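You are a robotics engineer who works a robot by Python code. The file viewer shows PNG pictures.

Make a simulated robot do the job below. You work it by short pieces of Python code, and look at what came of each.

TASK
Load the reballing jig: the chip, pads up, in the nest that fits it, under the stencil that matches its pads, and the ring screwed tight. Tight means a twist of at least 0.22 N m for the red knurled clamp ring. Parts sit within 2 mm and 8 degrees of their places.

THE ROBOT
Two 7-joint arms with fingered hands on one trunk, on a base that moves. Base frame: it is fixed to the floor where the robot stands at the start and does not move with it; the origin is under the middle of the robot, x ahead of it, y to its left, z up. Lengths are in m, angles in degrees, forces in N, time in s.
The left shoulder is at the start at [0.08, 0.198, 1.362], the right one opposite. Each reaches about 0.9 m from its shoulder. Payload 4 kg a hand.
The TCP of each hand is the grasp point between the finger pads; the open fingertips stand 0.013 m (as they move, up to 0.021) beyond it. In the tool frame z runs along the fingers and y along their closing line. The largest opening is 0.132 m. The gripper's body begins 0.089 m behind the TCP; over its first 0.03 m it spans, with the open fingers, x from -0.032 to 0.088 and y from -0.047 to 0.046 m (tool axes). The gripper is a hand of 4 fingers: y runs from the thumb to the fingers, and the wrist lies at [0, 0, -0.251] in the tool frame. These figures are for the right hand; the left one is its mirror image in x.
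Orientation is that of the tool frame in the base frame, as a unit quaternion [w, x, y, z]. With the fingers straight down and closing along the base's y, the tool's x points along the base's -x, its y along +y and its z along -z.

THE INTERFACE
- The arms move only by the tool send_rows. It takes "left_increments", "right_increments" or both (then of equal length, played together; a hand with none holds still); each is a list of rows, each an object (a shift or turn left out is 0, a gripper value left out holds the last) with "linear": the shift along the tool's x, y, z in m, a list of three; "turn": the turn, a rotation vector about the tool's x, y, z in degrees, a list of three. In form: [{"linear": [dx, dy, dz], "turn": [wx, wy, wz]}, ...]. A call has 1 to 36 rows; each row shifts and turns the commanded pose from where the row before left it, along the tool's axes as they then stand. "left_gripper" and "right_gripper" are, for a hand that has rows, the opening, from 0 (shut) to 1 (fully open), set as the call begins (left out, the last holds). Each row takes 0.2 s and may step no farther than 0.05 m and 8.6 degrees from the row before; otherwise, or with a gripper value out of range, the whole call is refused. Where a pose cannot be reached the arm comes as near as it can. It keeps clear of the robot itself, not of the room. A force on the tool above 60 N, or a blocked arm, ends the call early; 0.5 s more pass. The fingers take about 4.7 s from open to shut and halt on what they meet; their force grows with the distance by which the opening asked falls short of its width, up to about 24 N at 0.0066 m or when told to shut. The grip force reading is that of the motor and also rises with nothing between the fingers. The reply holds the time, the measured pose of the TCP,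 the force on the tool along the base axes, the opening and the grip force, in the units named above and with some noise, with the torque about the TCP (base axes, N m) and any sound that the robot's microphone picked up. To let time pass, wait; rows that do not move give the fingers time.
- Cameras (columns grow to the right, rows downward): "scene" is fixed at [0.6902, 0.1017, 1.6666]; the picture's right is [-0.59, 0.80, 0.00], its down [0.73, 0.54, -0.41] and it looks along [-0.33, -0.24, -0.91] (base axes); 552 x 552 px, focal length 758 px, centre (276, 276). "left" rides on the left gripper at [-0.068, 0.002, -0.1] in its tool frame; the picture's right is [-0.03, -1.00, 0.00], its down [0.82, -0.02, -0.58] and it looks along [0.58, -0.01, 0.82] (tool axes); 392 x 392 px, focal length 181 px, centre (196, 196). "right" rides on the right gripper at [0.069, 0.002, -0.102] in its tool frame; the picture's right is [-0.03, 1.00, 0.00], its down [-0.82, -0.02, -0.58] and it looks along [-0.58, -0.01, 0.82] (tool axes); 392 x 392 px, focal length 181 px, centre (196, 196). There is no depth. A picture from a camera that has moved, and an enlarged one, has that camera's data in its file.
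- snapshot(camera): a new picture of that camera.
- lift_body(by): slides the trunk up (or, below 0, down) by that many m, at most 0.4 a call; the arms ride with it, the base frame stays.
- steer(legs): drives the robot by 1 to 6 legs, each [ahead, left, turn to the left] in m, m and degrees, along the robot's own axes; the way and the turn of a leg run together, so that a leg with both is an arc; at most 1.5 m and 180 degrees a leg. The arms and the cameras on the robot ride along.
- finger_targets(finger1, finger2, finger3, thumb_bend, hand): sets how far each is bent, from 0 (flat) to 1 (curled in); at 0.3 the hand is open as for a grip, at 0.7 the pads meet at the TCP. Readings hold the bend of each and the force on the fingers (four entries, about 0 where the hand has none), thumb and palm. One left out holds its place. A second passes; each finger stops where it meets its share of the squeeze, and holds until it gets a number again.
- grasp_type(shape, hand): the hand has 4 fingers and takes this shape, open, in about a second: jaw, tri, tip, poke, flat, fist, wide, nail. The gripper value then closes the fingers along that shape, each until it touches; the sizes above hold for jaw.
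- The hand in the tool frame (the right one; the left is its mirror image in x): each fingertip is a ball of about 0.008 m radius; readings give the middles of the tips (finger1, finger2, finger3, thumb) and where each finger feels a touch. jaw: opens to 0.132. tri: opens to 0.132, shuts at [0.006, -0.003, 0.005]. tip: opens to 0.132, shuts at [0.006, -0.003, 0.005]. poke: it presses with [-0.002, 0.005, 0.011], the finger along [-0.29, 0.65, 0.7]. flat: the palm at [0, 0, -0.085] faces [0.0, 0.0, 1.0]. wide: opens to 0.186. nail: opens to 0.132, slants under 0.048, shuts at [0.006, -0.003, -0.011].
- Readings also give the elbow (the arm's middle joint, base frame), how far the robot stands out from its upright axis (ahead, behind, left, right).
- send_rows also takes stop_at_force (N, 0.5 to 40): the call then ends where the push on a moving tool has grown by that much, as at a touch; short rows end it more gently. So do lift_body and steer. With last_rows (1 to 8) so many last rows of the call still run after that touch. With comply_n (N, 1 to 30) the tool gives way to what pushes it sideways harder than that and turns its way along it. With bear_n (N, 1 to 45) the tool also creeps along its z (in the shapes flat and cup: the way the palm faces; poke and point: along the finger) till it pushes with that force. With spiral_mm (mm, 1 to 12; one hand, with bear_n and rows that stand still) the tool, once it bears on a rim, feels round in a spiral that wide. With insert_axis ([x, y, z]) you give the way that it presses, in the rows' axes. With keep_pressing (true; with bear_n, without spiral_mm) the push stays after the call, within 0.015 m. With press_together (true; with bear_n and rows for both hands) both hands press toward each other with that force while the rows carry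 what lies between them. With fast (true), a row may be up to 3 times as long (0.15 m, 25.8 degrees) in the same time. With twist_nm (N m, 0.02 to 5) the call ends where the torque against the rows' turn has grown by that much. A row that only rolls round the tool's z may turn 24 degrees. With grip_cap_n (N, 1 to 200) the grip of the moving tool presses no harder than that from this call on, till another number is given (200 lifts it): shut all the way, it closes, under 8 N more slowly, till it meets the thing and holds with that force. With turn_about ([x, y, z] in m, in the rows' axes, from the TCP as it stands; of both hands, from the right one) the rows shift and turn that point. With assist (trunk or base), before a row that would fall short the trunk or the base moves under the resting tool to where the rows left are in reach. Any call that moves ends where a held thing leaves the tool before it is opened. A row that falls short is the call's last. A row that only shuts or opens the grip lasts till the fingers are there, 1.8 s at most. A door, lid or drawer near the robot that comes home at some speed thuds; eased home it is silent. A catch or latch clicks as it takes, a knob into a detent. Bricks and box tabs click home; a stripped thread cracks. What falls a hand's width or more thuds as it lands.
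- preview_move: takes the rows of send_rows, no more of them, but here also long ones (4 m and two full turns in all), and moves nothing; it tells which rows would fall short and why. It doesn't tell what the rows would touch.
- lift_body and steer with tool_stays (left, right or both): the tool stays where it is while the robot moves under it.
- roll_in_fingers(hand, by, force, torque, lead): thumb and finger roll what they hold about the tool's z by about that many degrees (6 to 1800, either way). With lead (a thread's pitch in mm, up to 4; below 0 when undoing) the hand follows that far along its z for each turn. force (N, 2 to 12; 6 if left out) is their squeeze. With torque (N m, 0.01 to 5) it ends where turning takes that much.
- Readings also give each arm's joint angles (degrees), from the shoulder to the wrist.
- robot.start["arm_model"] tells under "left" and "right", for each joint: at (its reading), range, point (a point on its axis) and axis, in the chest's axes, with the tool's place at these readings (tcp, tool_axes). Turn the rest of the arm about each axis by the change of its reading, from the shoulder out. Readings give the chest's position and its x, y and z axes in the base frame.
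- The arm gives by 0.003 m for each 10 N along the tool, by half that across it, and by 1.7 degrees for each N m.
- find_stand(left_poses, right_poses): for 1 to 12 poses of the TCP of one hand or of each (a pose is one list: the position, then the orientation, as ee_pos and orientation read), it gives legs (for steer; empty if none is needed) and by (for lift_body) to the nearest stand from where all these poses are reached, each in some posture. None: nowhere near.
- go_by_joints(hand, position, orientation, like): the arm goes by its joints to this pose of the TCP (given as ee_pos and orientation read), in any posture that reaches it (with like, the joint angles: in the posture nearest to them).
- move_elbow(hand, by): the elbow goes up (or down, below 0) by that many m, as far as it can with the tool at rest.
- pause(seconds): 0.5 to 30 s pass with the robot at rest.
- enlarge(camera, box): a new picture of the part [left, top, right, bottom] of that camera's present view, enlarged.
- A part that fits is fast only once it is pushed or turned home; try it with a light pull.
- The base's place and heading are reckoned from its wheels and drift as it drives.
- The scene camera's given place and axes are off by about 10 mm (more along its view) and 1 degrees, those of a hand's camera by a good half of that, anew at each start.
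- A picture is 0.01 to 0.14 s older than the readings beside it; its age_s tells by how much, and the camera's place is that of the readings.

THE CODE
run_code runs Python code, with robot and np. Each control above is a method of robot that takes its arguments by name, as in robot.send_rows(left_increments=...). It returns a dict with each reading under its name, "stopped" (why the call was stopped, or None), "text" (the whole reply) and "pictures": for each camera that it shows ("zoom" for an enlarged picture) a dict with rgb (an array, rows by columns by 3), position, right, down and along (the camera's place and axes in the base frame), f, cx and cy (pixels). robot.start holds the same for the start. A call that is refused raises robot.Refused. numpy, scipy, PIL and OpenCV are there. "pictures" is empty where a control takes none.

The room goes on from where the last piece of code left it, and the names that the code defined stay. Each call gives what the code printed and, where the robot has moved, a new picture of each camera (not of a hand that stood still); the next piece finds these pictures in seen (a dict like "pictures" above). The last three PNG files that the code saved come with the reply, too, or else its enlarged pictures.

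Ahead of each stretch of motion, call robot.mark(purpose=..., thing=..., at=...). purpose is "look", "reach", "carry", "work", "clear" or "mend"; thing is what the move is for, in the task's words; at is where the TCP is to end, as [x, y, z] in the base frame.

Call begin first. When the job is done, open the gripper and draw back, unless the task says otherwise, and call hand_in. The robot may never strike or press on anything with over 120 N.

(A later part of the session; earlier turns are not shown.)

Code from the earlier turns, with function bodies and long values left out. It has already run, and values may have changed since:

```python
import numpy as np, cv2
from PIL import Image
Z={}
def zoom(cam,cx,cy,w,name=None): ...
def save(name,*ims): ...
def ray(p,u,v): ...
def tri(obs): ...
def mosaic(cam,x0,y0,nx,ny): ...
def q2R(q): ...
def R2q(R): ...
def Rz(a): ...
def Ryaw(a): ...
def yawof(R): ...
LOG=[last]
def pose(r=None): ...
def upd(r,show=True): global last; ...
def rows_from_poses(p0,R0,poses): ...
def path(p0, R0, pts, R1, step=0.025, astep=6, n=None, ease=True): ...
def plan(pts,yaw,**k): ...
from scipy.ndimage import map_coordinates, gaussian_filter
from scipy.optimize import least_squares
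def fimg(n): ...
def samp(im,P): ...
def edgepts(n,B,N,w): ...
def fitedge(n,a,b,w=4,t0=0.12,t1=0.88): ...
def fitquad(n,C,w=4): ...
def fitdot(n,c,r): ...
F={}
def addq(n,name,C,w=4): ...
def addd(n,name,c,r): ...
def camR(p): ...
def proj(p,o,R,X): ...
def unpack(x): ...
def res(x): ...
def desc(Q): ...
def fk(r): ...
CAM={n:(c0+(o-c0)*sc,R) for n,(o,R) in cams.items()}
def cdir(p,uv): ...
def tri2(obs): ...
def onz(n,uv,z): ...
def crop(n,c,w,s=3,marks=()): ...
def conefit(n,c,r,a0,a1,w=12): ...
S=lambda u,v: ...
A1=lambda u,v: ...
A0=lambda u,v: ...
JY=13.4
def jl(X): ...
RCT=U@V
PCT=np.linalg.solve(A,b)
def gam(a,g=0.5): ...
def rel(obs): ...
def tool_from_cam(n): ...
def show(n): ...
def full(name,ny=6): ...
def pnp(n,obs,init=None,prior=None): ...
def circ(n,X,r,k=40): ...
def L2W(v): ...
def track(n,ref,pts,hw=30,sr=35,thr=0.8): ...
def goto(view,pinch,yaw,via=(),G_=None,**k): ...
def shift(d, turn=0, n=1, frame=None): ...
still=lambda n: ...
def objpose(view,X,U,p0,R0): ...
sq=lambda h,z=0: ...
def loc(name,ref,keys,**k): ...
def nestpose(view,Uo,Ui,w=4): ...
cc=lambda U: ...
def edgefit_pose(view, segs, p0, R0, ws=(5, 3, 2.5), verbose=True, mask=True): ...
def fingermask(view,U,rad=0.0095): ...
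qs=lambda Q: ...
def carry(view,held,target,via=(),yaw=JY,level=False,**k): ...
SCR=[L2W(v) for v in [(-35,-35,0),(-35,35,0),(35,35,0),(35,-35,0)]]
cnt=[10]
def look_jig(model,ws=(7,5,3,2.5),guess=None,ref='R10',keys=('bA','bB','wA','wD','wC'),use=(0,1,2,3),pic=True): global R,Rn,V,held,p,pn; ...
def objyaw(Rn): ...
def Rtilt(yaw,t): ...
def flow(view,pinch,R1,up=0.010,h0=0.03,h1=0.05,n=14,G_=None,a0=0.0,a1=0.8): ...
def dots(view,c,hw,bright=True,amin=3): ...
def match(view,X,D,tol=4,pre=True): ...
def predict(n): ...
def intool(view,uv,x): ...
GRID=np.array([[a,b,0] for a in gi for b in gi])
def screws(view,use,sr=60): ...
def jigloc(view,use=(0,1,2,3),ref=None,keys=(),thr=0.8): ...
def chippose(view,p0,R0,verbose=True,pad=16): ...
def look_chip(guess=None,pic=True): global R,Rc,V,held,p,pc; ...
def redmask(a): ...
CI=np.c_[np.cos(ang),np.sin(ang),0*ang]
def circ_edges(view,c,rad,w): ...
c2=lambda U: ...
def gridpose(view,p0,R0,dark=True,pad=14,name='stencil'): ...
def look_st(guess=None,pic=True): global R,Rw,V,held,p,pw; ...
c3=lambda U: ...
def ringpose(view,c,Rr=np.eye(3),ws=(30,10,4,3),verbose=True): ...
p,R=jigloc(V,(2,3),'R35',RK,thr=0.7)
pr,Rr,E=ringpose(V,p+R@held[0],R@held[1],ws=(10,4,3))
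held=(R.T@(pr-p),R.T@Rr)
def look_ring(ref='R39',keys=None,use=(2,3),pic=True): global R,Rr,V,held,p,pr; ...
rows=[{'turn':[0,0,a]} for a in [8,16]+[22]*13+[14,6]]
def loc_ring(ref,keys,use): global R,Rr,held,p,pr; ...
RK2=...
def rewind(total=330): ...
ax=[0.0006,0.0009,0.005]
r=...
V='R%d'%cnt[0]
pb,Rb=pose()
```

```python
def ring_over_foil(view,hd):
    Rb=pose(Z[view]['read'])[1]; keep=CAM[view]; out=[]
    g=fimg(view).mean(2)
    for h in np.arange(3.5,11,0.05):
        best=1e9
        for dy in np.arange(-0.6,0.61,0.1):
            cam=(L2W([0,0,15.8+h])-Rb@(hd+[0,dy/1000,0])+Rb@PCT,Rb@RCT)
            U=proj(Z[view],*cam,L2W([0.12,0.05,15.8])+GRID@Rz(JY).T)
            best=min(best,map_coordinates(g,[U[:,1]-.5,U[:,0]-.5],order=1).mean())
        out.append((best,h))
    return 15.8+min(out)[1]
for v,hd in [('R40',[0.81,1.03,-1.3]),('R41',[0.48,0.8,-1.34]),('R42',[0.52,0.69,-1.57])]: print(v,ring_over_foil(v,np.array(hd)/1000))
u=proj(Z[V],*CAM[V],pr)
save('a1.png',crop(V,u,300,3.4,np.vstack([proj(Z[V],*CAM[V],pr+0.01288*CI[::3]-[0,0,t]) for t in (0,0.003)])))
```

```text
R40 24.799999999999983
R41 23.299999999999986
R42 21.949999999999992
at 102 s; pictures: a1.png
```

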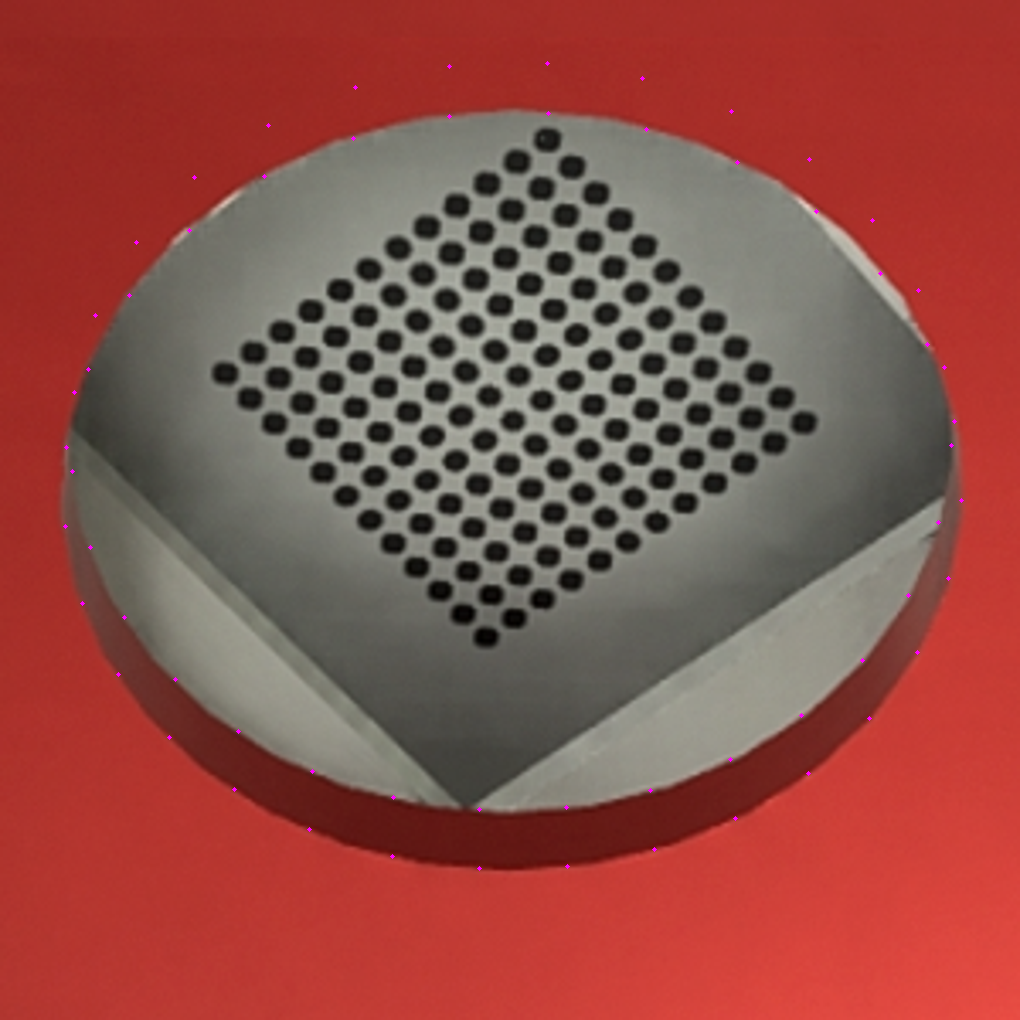

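```python
ax=[0.0005,0.0007,0.005]
r=rewind()
r=upd(robot.send_rows(right_increments=still(1),right_gripper=0,grip_cap_n=3.5))
if min(np.array(r['right_finger forces'])[[0,1,2,4]])>0.8:
    r=upd(robot.send_rows(right_increments=[{'turn':[0,0,a]} for a in [8,14]+[18]*8+[16,14,12,10]+[8]*14],turn_about=ax,bear_n=2,twist_nm=0.13))
def check_ring():
    global V,p,R,pr,Rr,held
    cnt[0]+=1;V='R%d'%cnt[0];m=mosaic('right',112,56,3,3);m['read']=LOG[-1];Z[V]=m
    pb,Rb=pose();CAM[V]=(L2W([0,0,20.6])-Rb@held[0]+Rb@PCT,Rb@RCT);p,R=tool_from_cam(V)
    pr,Rr,E=ringpose(V,p+R@held[0],R@held[1],ws=(14,8,4,3));held=(R.T@(pr-p),R.T@Rr)
    print('ring top',ring_over_foil(V,held[0]))
    save('a1.png',crop(V,(588,700),940,1.05,proj(Z[V],*CAM[V],np.array(SCR))))
check_ring()
```

```text
t 106.2 stopped None pos [ 0.4919 -0.1318  0.8393] yaw -144.83 zax [ 0.0006 -0.0019 -1.    ] F [1.2, -0.6, 0.3] T [0.03, 0.04, 0.01] gap 0.0557 gf 0.0 ff [0.1, 0.1, 0.0, 0.1, 0.0, 0.0]
   tips [[0.0178, 0.0356, 0.0046], [-0.0182, 0.0362, 0.0047], [-0.0185, -0.0364, 0.0046], [0.0177, -0.0367, 0.0059]] joints [-9.2, -13.8, 62.4, 53.7, 134.3, 127.9, -161.7]
    ["right joints allow a turn about the tool's z of: [350.0, -10.0]"]
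t 107.2 stopped None pos [ 0.4917 -0.1316  0.8391] yaw -145.20 zax [ 0.  0. -1.] F [-0.5, 0.7, -0.7] T [0.02, 0.0, -0.01] gap 0.0414 gf 3.6 ff [2.4, 2.2, 1.8, 0.1, 3.0, 0.1]
   tips [[0.018, 0.03, 0.0052], [-0.018, 0.03, 0.0051], [-0.0181, -0.0295, 0.0058], [0.0185, -0.0289, 0.0056]] joints [-9.2, -13.8, 62.4, 53.7, 134.2, 128.0, -161.4]
    ['right_mean force: [0.23, 0.32, -0.17]', 'right_touch: [[0.0159, 0.0234, 0.0051], [-0.0148, 0.0236, 0.0056], [-0.0163, -0.0231, 0.0053], [0.0145, -0.0236, 0.0059]]', "right joints allow a turn about the tool's z of: [350.0, -10.0]"]
t 113.3 stopped None pos [ 0.4909 -0.1312  0.8356] yaw -115.07 zax [ 0.0017  0.0011 -1.    ] F [0.1, 1.2, 2.2] T [0.03, -0.01, 0.06] gap 0.0416 gf 3.0 ff [4.3, 3.2, 2.9, 0.0, 4.2, 0.1]
   tips [[0.018, 0.03, 0.0052], [-0.0184, 0.0285, 0.0041], [-0.0182, -0.0281, 0.0051], [0.0184, -0.0282, 0.0046]] joints [-9.1, 8.7, 12.9, 92.0, 118.3, 149.9, 152.4]
    ['right_touch: [[0.0159, 0.0238, 0.0051], [-0.015, 0.0247, 0.0055], [-0.0168, -0.0231, 0.0048], [0.0148, -0.0229, 0.0049]]', "right joints allow a turn about the tool's z of: [20.0, -340.0]"]
ring top local [ 0.08  0.15 21.29] axis [ 0.0003 -0.0028  1.    ] in tool [ 0.69  0.66 -2.26] [-0.0003  0.003  -1.    ] res 0.30
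ring top 20.599999999999994
at 113 s; pictures: scene, a1.png
```

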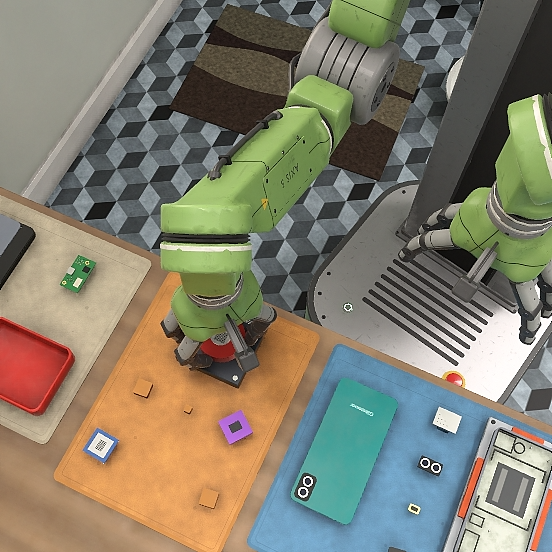

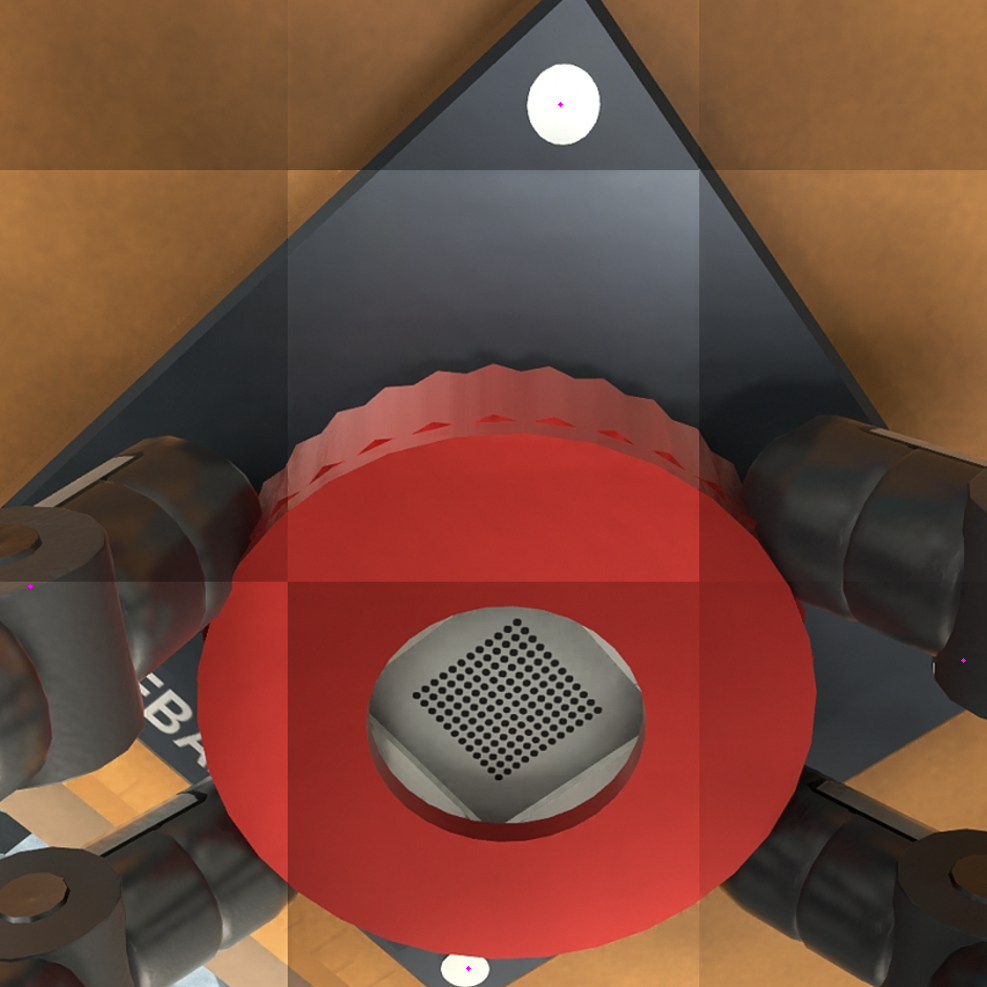

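```python
r=rewind(168)
r=upd(robot.send_rows(right_increments=still(1),right_gripper=0,grip_cap_n=12))
r=upd(robot.send_rows(right_increments=[{'turn':[0,0,3.5]}]*36,turn_about=ax,twist_nm=0.16))
check_ring()
```

```text
t 116.4 stopped None pos [ 0.4923 -0.132   0.8364] yaw 53.39 zax [ 0.0054 -0.0018 -1.    ] F [0.2, 0.0, -0.7] T [0.02, 0.0, -0.03] gap 0.0548 gf 0.1 ff [0.0, 0.1, 0.0, 0.0, 0.0, 0.0]
   tips [[0.0178, 0.0356, 0.0065], [-0.0178, 0.0344, 0.0055], [-0.0182, -0.0363, 0.0055], [0.0187, -0.0359, 0.0061]] joints [-9.2, -2.8, 36.6, 75.6, 125.7, 140.1, -8.3]
    ["right joints allow a turn about the tool's z of: [190.0, -180.0]"]
t 117.7 stopped None pos [ 0.4925 -0.132   0.836 ] yaw 53.13 zax [ 0.0072 -0.0009 -1.    ] F [1.0, 0.0, 0.2] T [0.0, 0.0, 0.05] gap 0.041 gf 12.4 ff [9.5, 10.8, 9.0, 0.0, 11.1, 0.0]
   tips [[0.0186, 0.027, 0.005], [-0.0173, 0.0295, 0.0048], [-0.0187, -0.028, 0.0059], [0.0189, -0.0279, 0.0051]] joints [-9.2, -2.8, 36.4, 75.7, 125.8, 140.0, -7.9]
    ['right_mean force: [0.36, -0.47, 0.23]', 'right_touch: [[0.0147, 0.0237, 0.005], [-0.0159, 0.0238, 0.0049], [-0.0156, -0.0218, 0.005], [0.0172, -0.0231, 0.005]]', "right joints allow a turn about the tool's z of: [190.0, -180.0]"]
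t 124.1 stopped stopped in row 30 (right hand): the torque grew by the amount asked; the commanded pose is now the measured one pos [ 0.4921 -0.1328  0.8339] yaw -45.03 zax [-0.0015 -0.0037 -1.    ] F [-1.1, 2.6, 0.9] T [0.06, 0.03, 0.21] gap 0.0408 gf 11.6 ff [12.6, 11.9, 11.0, 0.0, 11.1, 0.1]
   tips [[0.0186, 0.027, 0.005], [-0.0173, 0.0295, 0.0048], [-0.0181, -0.027, 0.0052], [0.0177, -0.0286, 0.0055]] joints [-9.1, 4.6, 21.5, 85.9, 120.7, 146.6, 85.1]
    ['right_touch: [[0.0152, 0.0239, 0.0045], [-0.0168, 0.0242, 0.0048], [-0.0151, -0.023, 0.005], [0.0172, -0.023, 0.0052]]', "right joints allow a turn about the tool's z of: [90.0, -270.0]", 'stopped in row 30 (right hand): the torque grew by the amount asked; the commanded pose is now the measured one']
ring top local [-0.2  -0.29 22.01] axis [ 0.0017 -0.0019  1.    ] in tool [ 0.55  0.34 -3.67] [-0.0041 -0.0033 -1.    ] res 0.31
ring top 20.199999999999996
at 124 s; pictures: scene, right, a1.png
```

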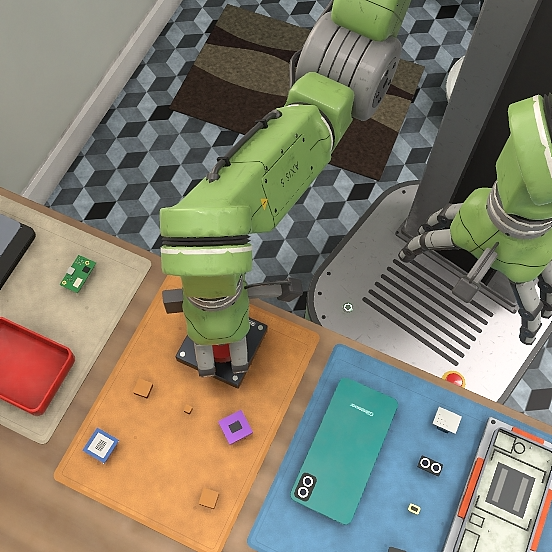

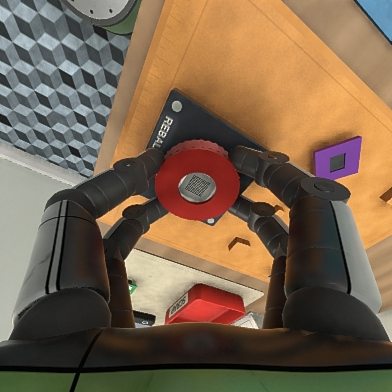

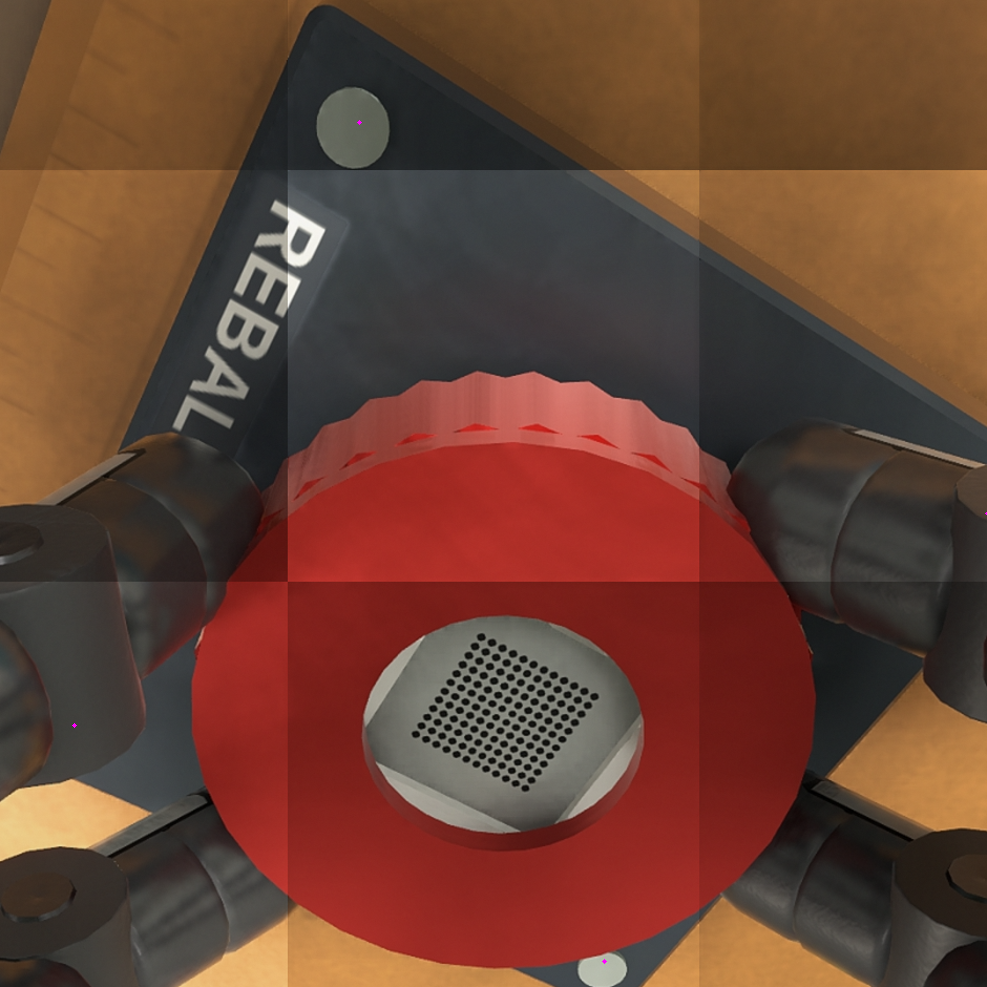

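```python
hist=[]
for i in range(8):
    r=upd(robot.send_rows(right_increments=[{'turn':[0,0,1.0]}]*2,turn_about=ax),False)
    tz=r['right_ft_torque'][2];hist.append(tz);print('%.1f'%yawof(pose()[1]),r['right_ft_torque'],r['right_force'],r['stopped'],[l for l in r['text'].split('\n') if 'sound' in l or 'heard' in l or 'crack' in l])
    if tz>=0.29 or r['stopped'] or 'crack' in r['text']: break
r=upd(robot.pause(seconds=0.5))
check_ring()
```

```text
-46.7 [0.04, 0.0, 0.61] [-0.5, 2.1, 0.4] None []
t 125.6 stopped None pos [ 0.492  -0.1328  0.8339] yaw -46.67 zax [-0.0034 -0.0029 -1.    ] F [-0.9, 2.0, 0.1] T [0.03, 0.01, 0.59] gap 0.041 gf 12.2 ff [14.9, 11.1, 13.5, 0.0, 11.4, 0.1]
   tips [[0.0186, 0.027, 0.005], [-0.0173, 0.0295, 0.0048], [-0.0181, -0.027, 0.0052], [0.0177, -0.0286, 0.0055]] joints [-9.1, 4.8, 21.3, 85.9, 120.6, 146.8, 86.4]
    ['right_mean force: [-0.87, 1.29, -0.05]', 'right_touch: [[0.0157, 0.0242, 0.0046], [-0.0171, 0.0235, 0.0049], [-0.0146, -0.0233, 0.0047], [0.016, -0.0228, 0.0046]]']
ring top local [ 0.07 -0.01 20.67] axis [ 0.0011 -0.0021  1.    ] in tool [ 0.5   0.4  -3.74] [-0.0021 -0.0045 -1.    ] res 0.31
ring top 20.15
at 126 s; pictures: scene, a1.png
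```

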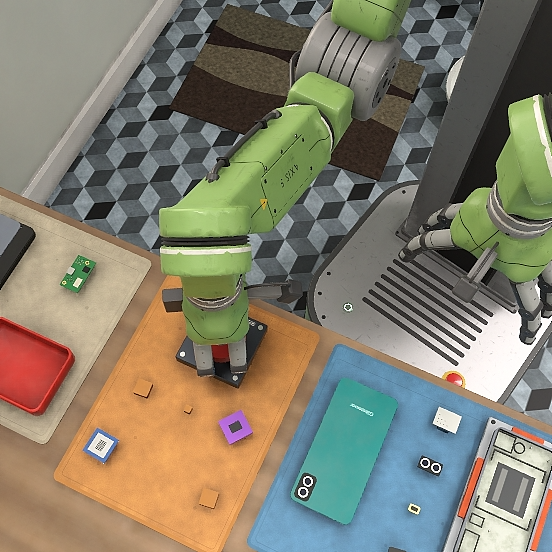

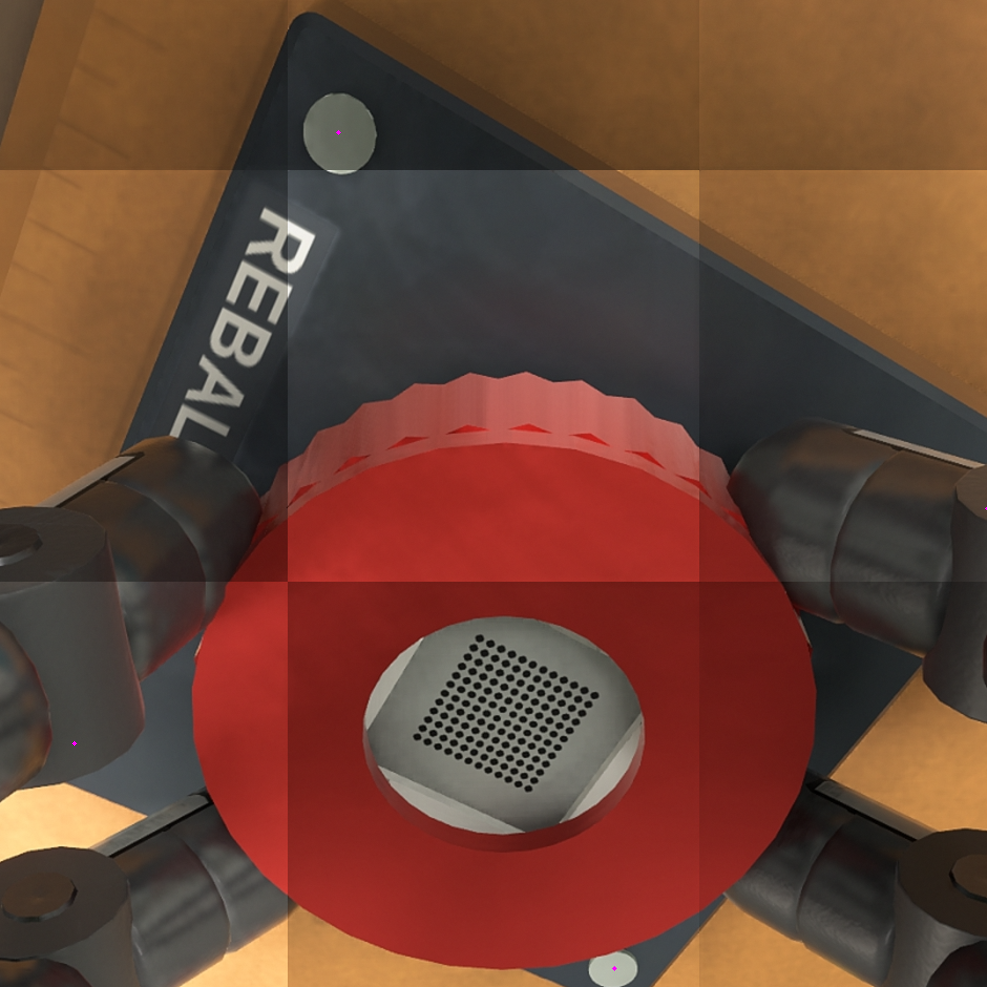

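```python
robot.mark(purpose='clear',thing='red knurled clamp ring',at=[0.40,-0.20,0.96])
r=upd(robot.send_rows(right_increments=still(1),right_gripper=0.06/0.132))
assert max(r['right_finger forces'])<0.6
p0,R0=pose()
rows=plan([p0+[0,0,0.10],[0.40,-0.20,0.96]],R0,n=9)
r=upd(robot.send_rows(right_increments=rows,right_gripper=0.85))
Z['SF']=mosaic('scene',60,270,3,3); CAM['SF']=CAM['S0']
for g in 'bp': print(g,(fitquad('SF',[F['S0'][g+l] for l in 'ABCD'],3)-np.array([F['S0'][g+l] for l in 'ABCD'])).round(1).ravel())
print('jig',[(fitdot('SF',F['S0']['s'+l],15)-F['S0']['s'+l]).round(1) for l in 'ABCD'])
Image.fromarray(Z['SF']['rgb']).resize((1104,1104)).save('a2.png')
cnt[0]+=1;V='R%d'%cnt[0];full(V,5);CAM[V]=predict(V)
u=proj(Z['SF'],*CAM['SF'],L2W([0,0,18]))
save('a1.png',crop('SF',u,400,2.2,proj(Z['SF'],*CAM['SF'],L2W([0,0,15.8])+GRID[[0,11,132,143]]@Rz(JY).T)),crop(V,proj(Z[V],*CAM[V],L2W([0,0,12])),550,1.6))
print(set(l for x in LOG for l in x['text'].split('\n') if any(w in l.lower() for w in('sound','heard','crack','thud','click'))))
```

```text
t 126.9 stopped None pos [ 0.4916 -0.1335  0.8342] yaw -47.65 zax [-0.0034 -0.0029 -1.    ] F [0.5, -0.2, 0.5] T [0.02, -0.04, -0.02] gap 0.0602 gf 0.0 ff [0.0, 0.0, 0.0, 0.1, 0.0, 0.1]
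   tips [[0.0181, 0.0391, 0.0055], [-0.0175, 0.0386, 0.0048], [-0.0179, -0.0384, 0.0041], [0.0183, -0.0379, 0.0045]] joints [-9.1, 4.9, 21.2, 86.0, 120.4, 147.0, 87.2]
    ['right_mean force: [-0.37, 0.99, -0.29]', "right joints allow a turn about the tool's z of: [90.0, -280.0]"]
t 129.2 stopped None pos [ 0.3998 -0.1978  0.9625] yaw -47.54 zax [ 0.0018 -0.0008 -1.    ] F [0.1, 0.4, 0.1] T [-0.01, 0.02, -0.03] gap 0.1125 gf 0.0 ff [0.1, 0.0, 0.0, 0.0, 0.0, 0.0]
   tips [[0.0182, 0.0634, 0.0064], [-0.0181, 0.0635, 0.0048], [-0.0181, -0.0633, 0.0049], [0.0181, -0.0648, 0.0061]] joints [-0.1, -43.6, 90.7, 70.8, 106.4, 163.1, 64.1]
    ["right joints allow a turn about the tool's z of: [100.0, -240.0]"]
b [ 0.  -0.   0.   0.1  0.   0.   0.  -0. ]
p [-0.  0. -0.  0.  0. -0. -0. -0.]
jig [array([0.1, 0.1]), array([0., 0.]), array([-0.,  0.]), array([-0.1, -0. ])]
set()
at 129 s; pictures: scene, right, a2.png, a1.png
```

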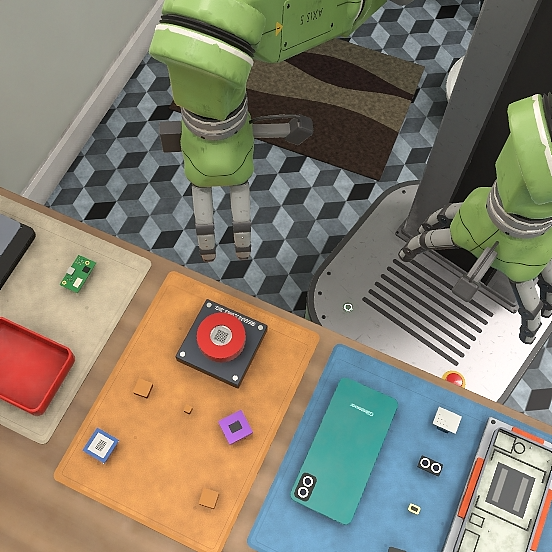

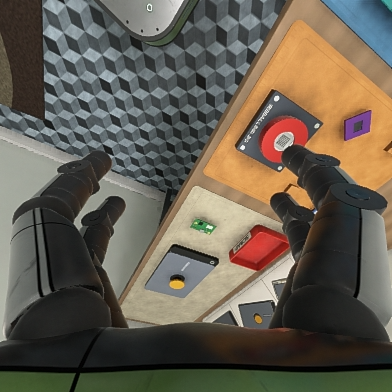

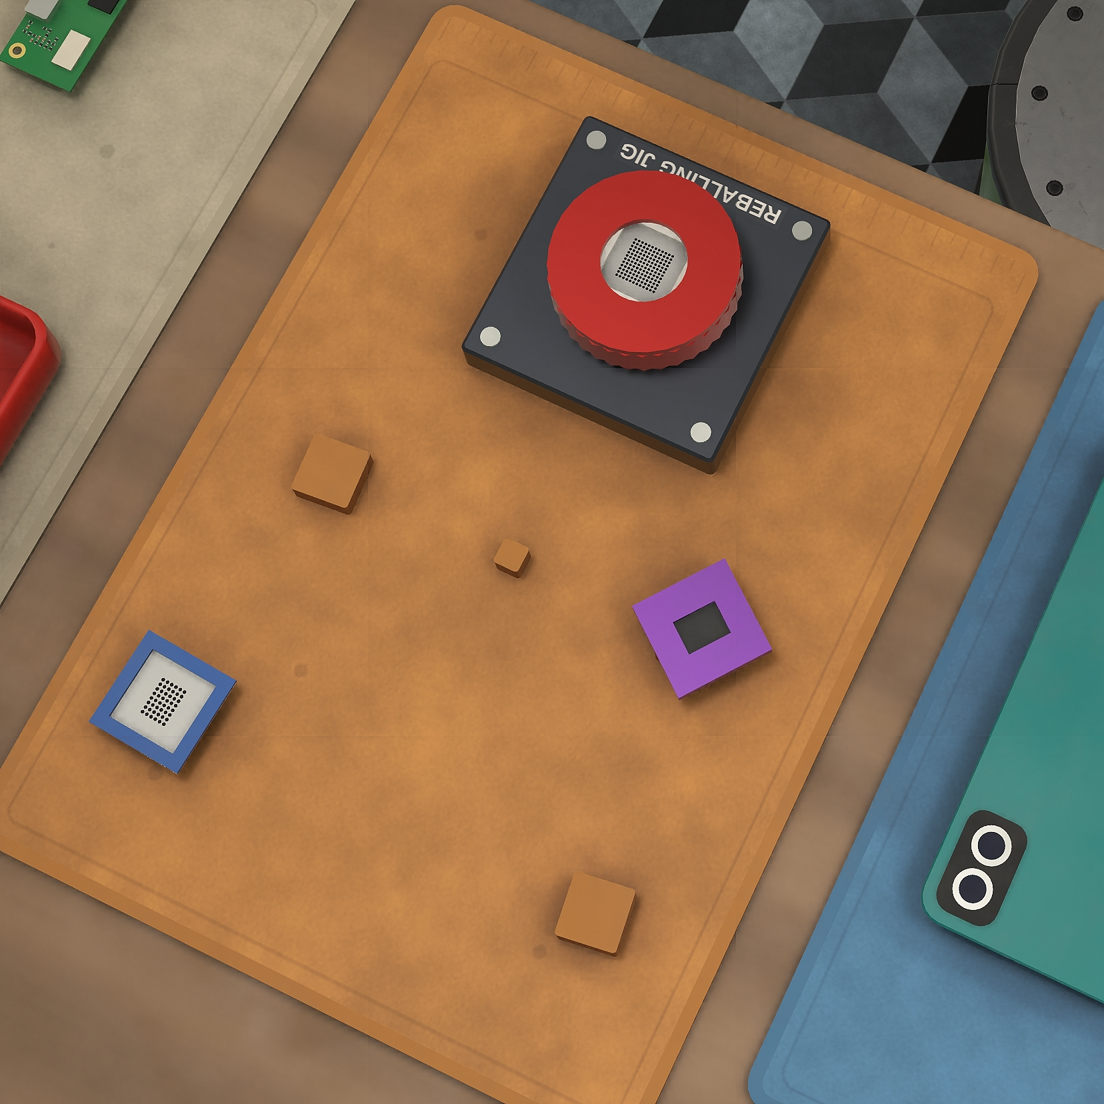

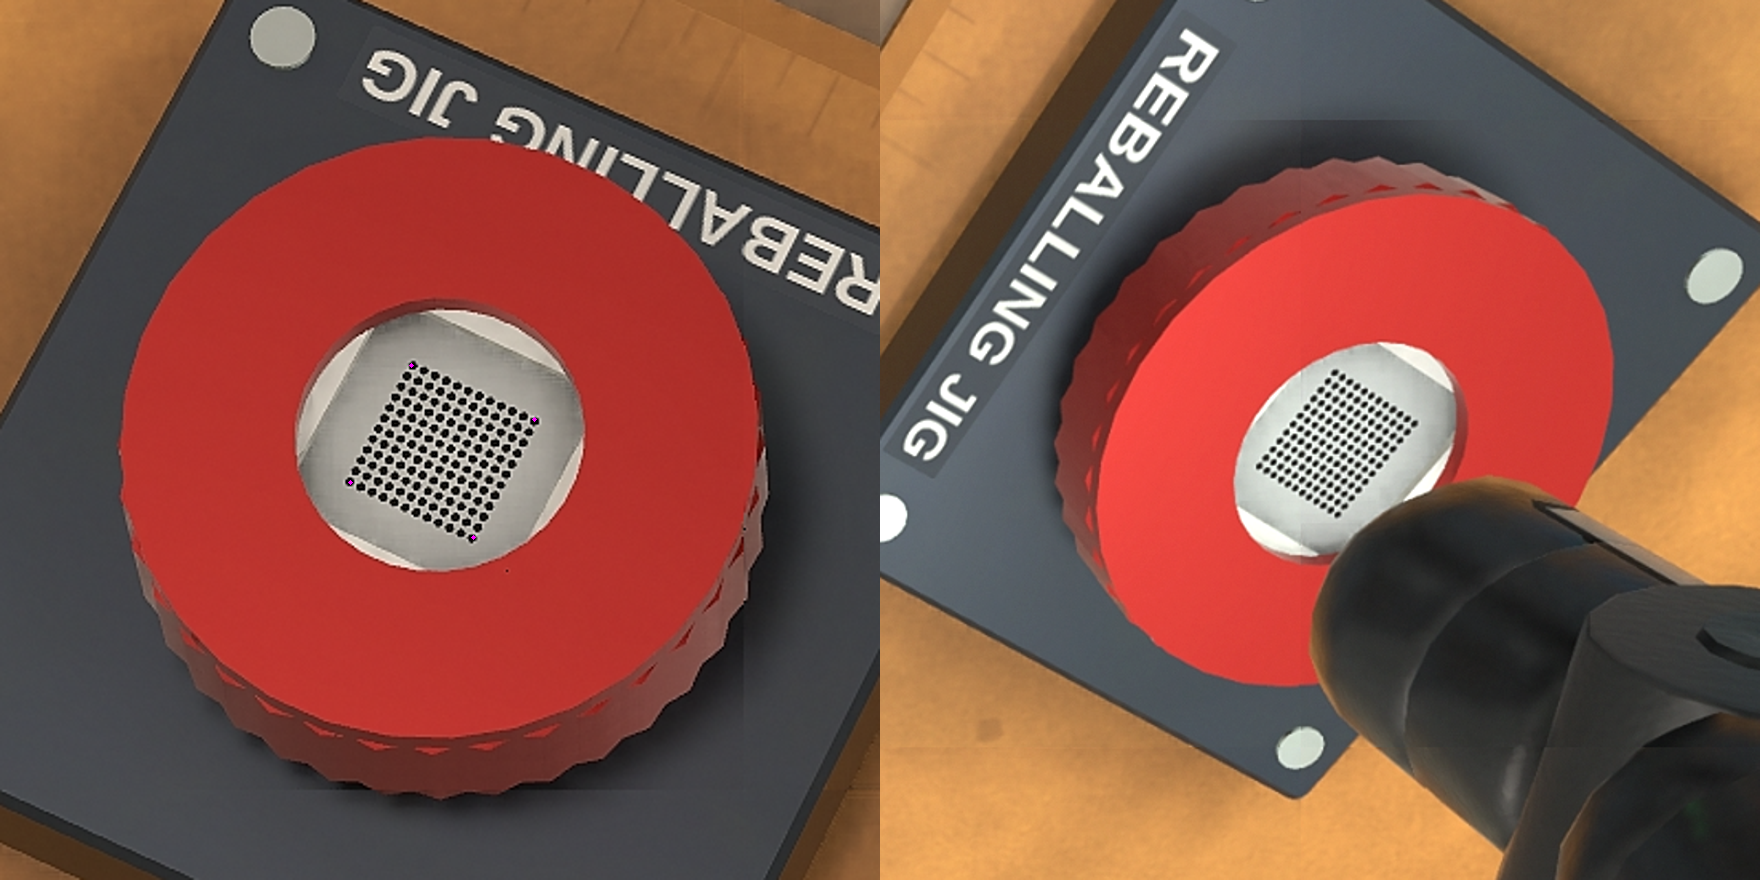

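```python
p,R=jigloc(V)
c=L2W([0,0,20.2]);rr=0.01288
for w in (3,2.5):
    EE={v:circ_edges(v,c,rr,w) for v in('SF',V)}
    s=least_squares(lambda x:np.concatenate([np.linalg.norm(onz(v,E,x[2])[:,:2]-x[:2],axis=1)-x[3] for v,E in EE.items()])*1000,np.r_[c,rr],x_scale=1e-3,loss='cauchy',f_scale=0.15);c=s.x[:3];rr=s.x[3]
print('ring top',jl(c),rr)
```

```text
[[-0.   0.  -0.   0.1]
 [ 0.  -0.   0.1 -0.1]]
R46 tcp [ 0.3954 -0.1984  0.9551] yaw -47.60 zax [ 0.0049 -0.0014 -1.    ] pinch [ 0.3832 -0.1851  0.9579] local [-114.3  -27.1  146.9]
ring top [ 0.    0.03 20.13] 0.01292213582851235
at 129 s; pictures: none, as the robot has not moved
```

Request:
hand_in()

```text
Handed in.
```

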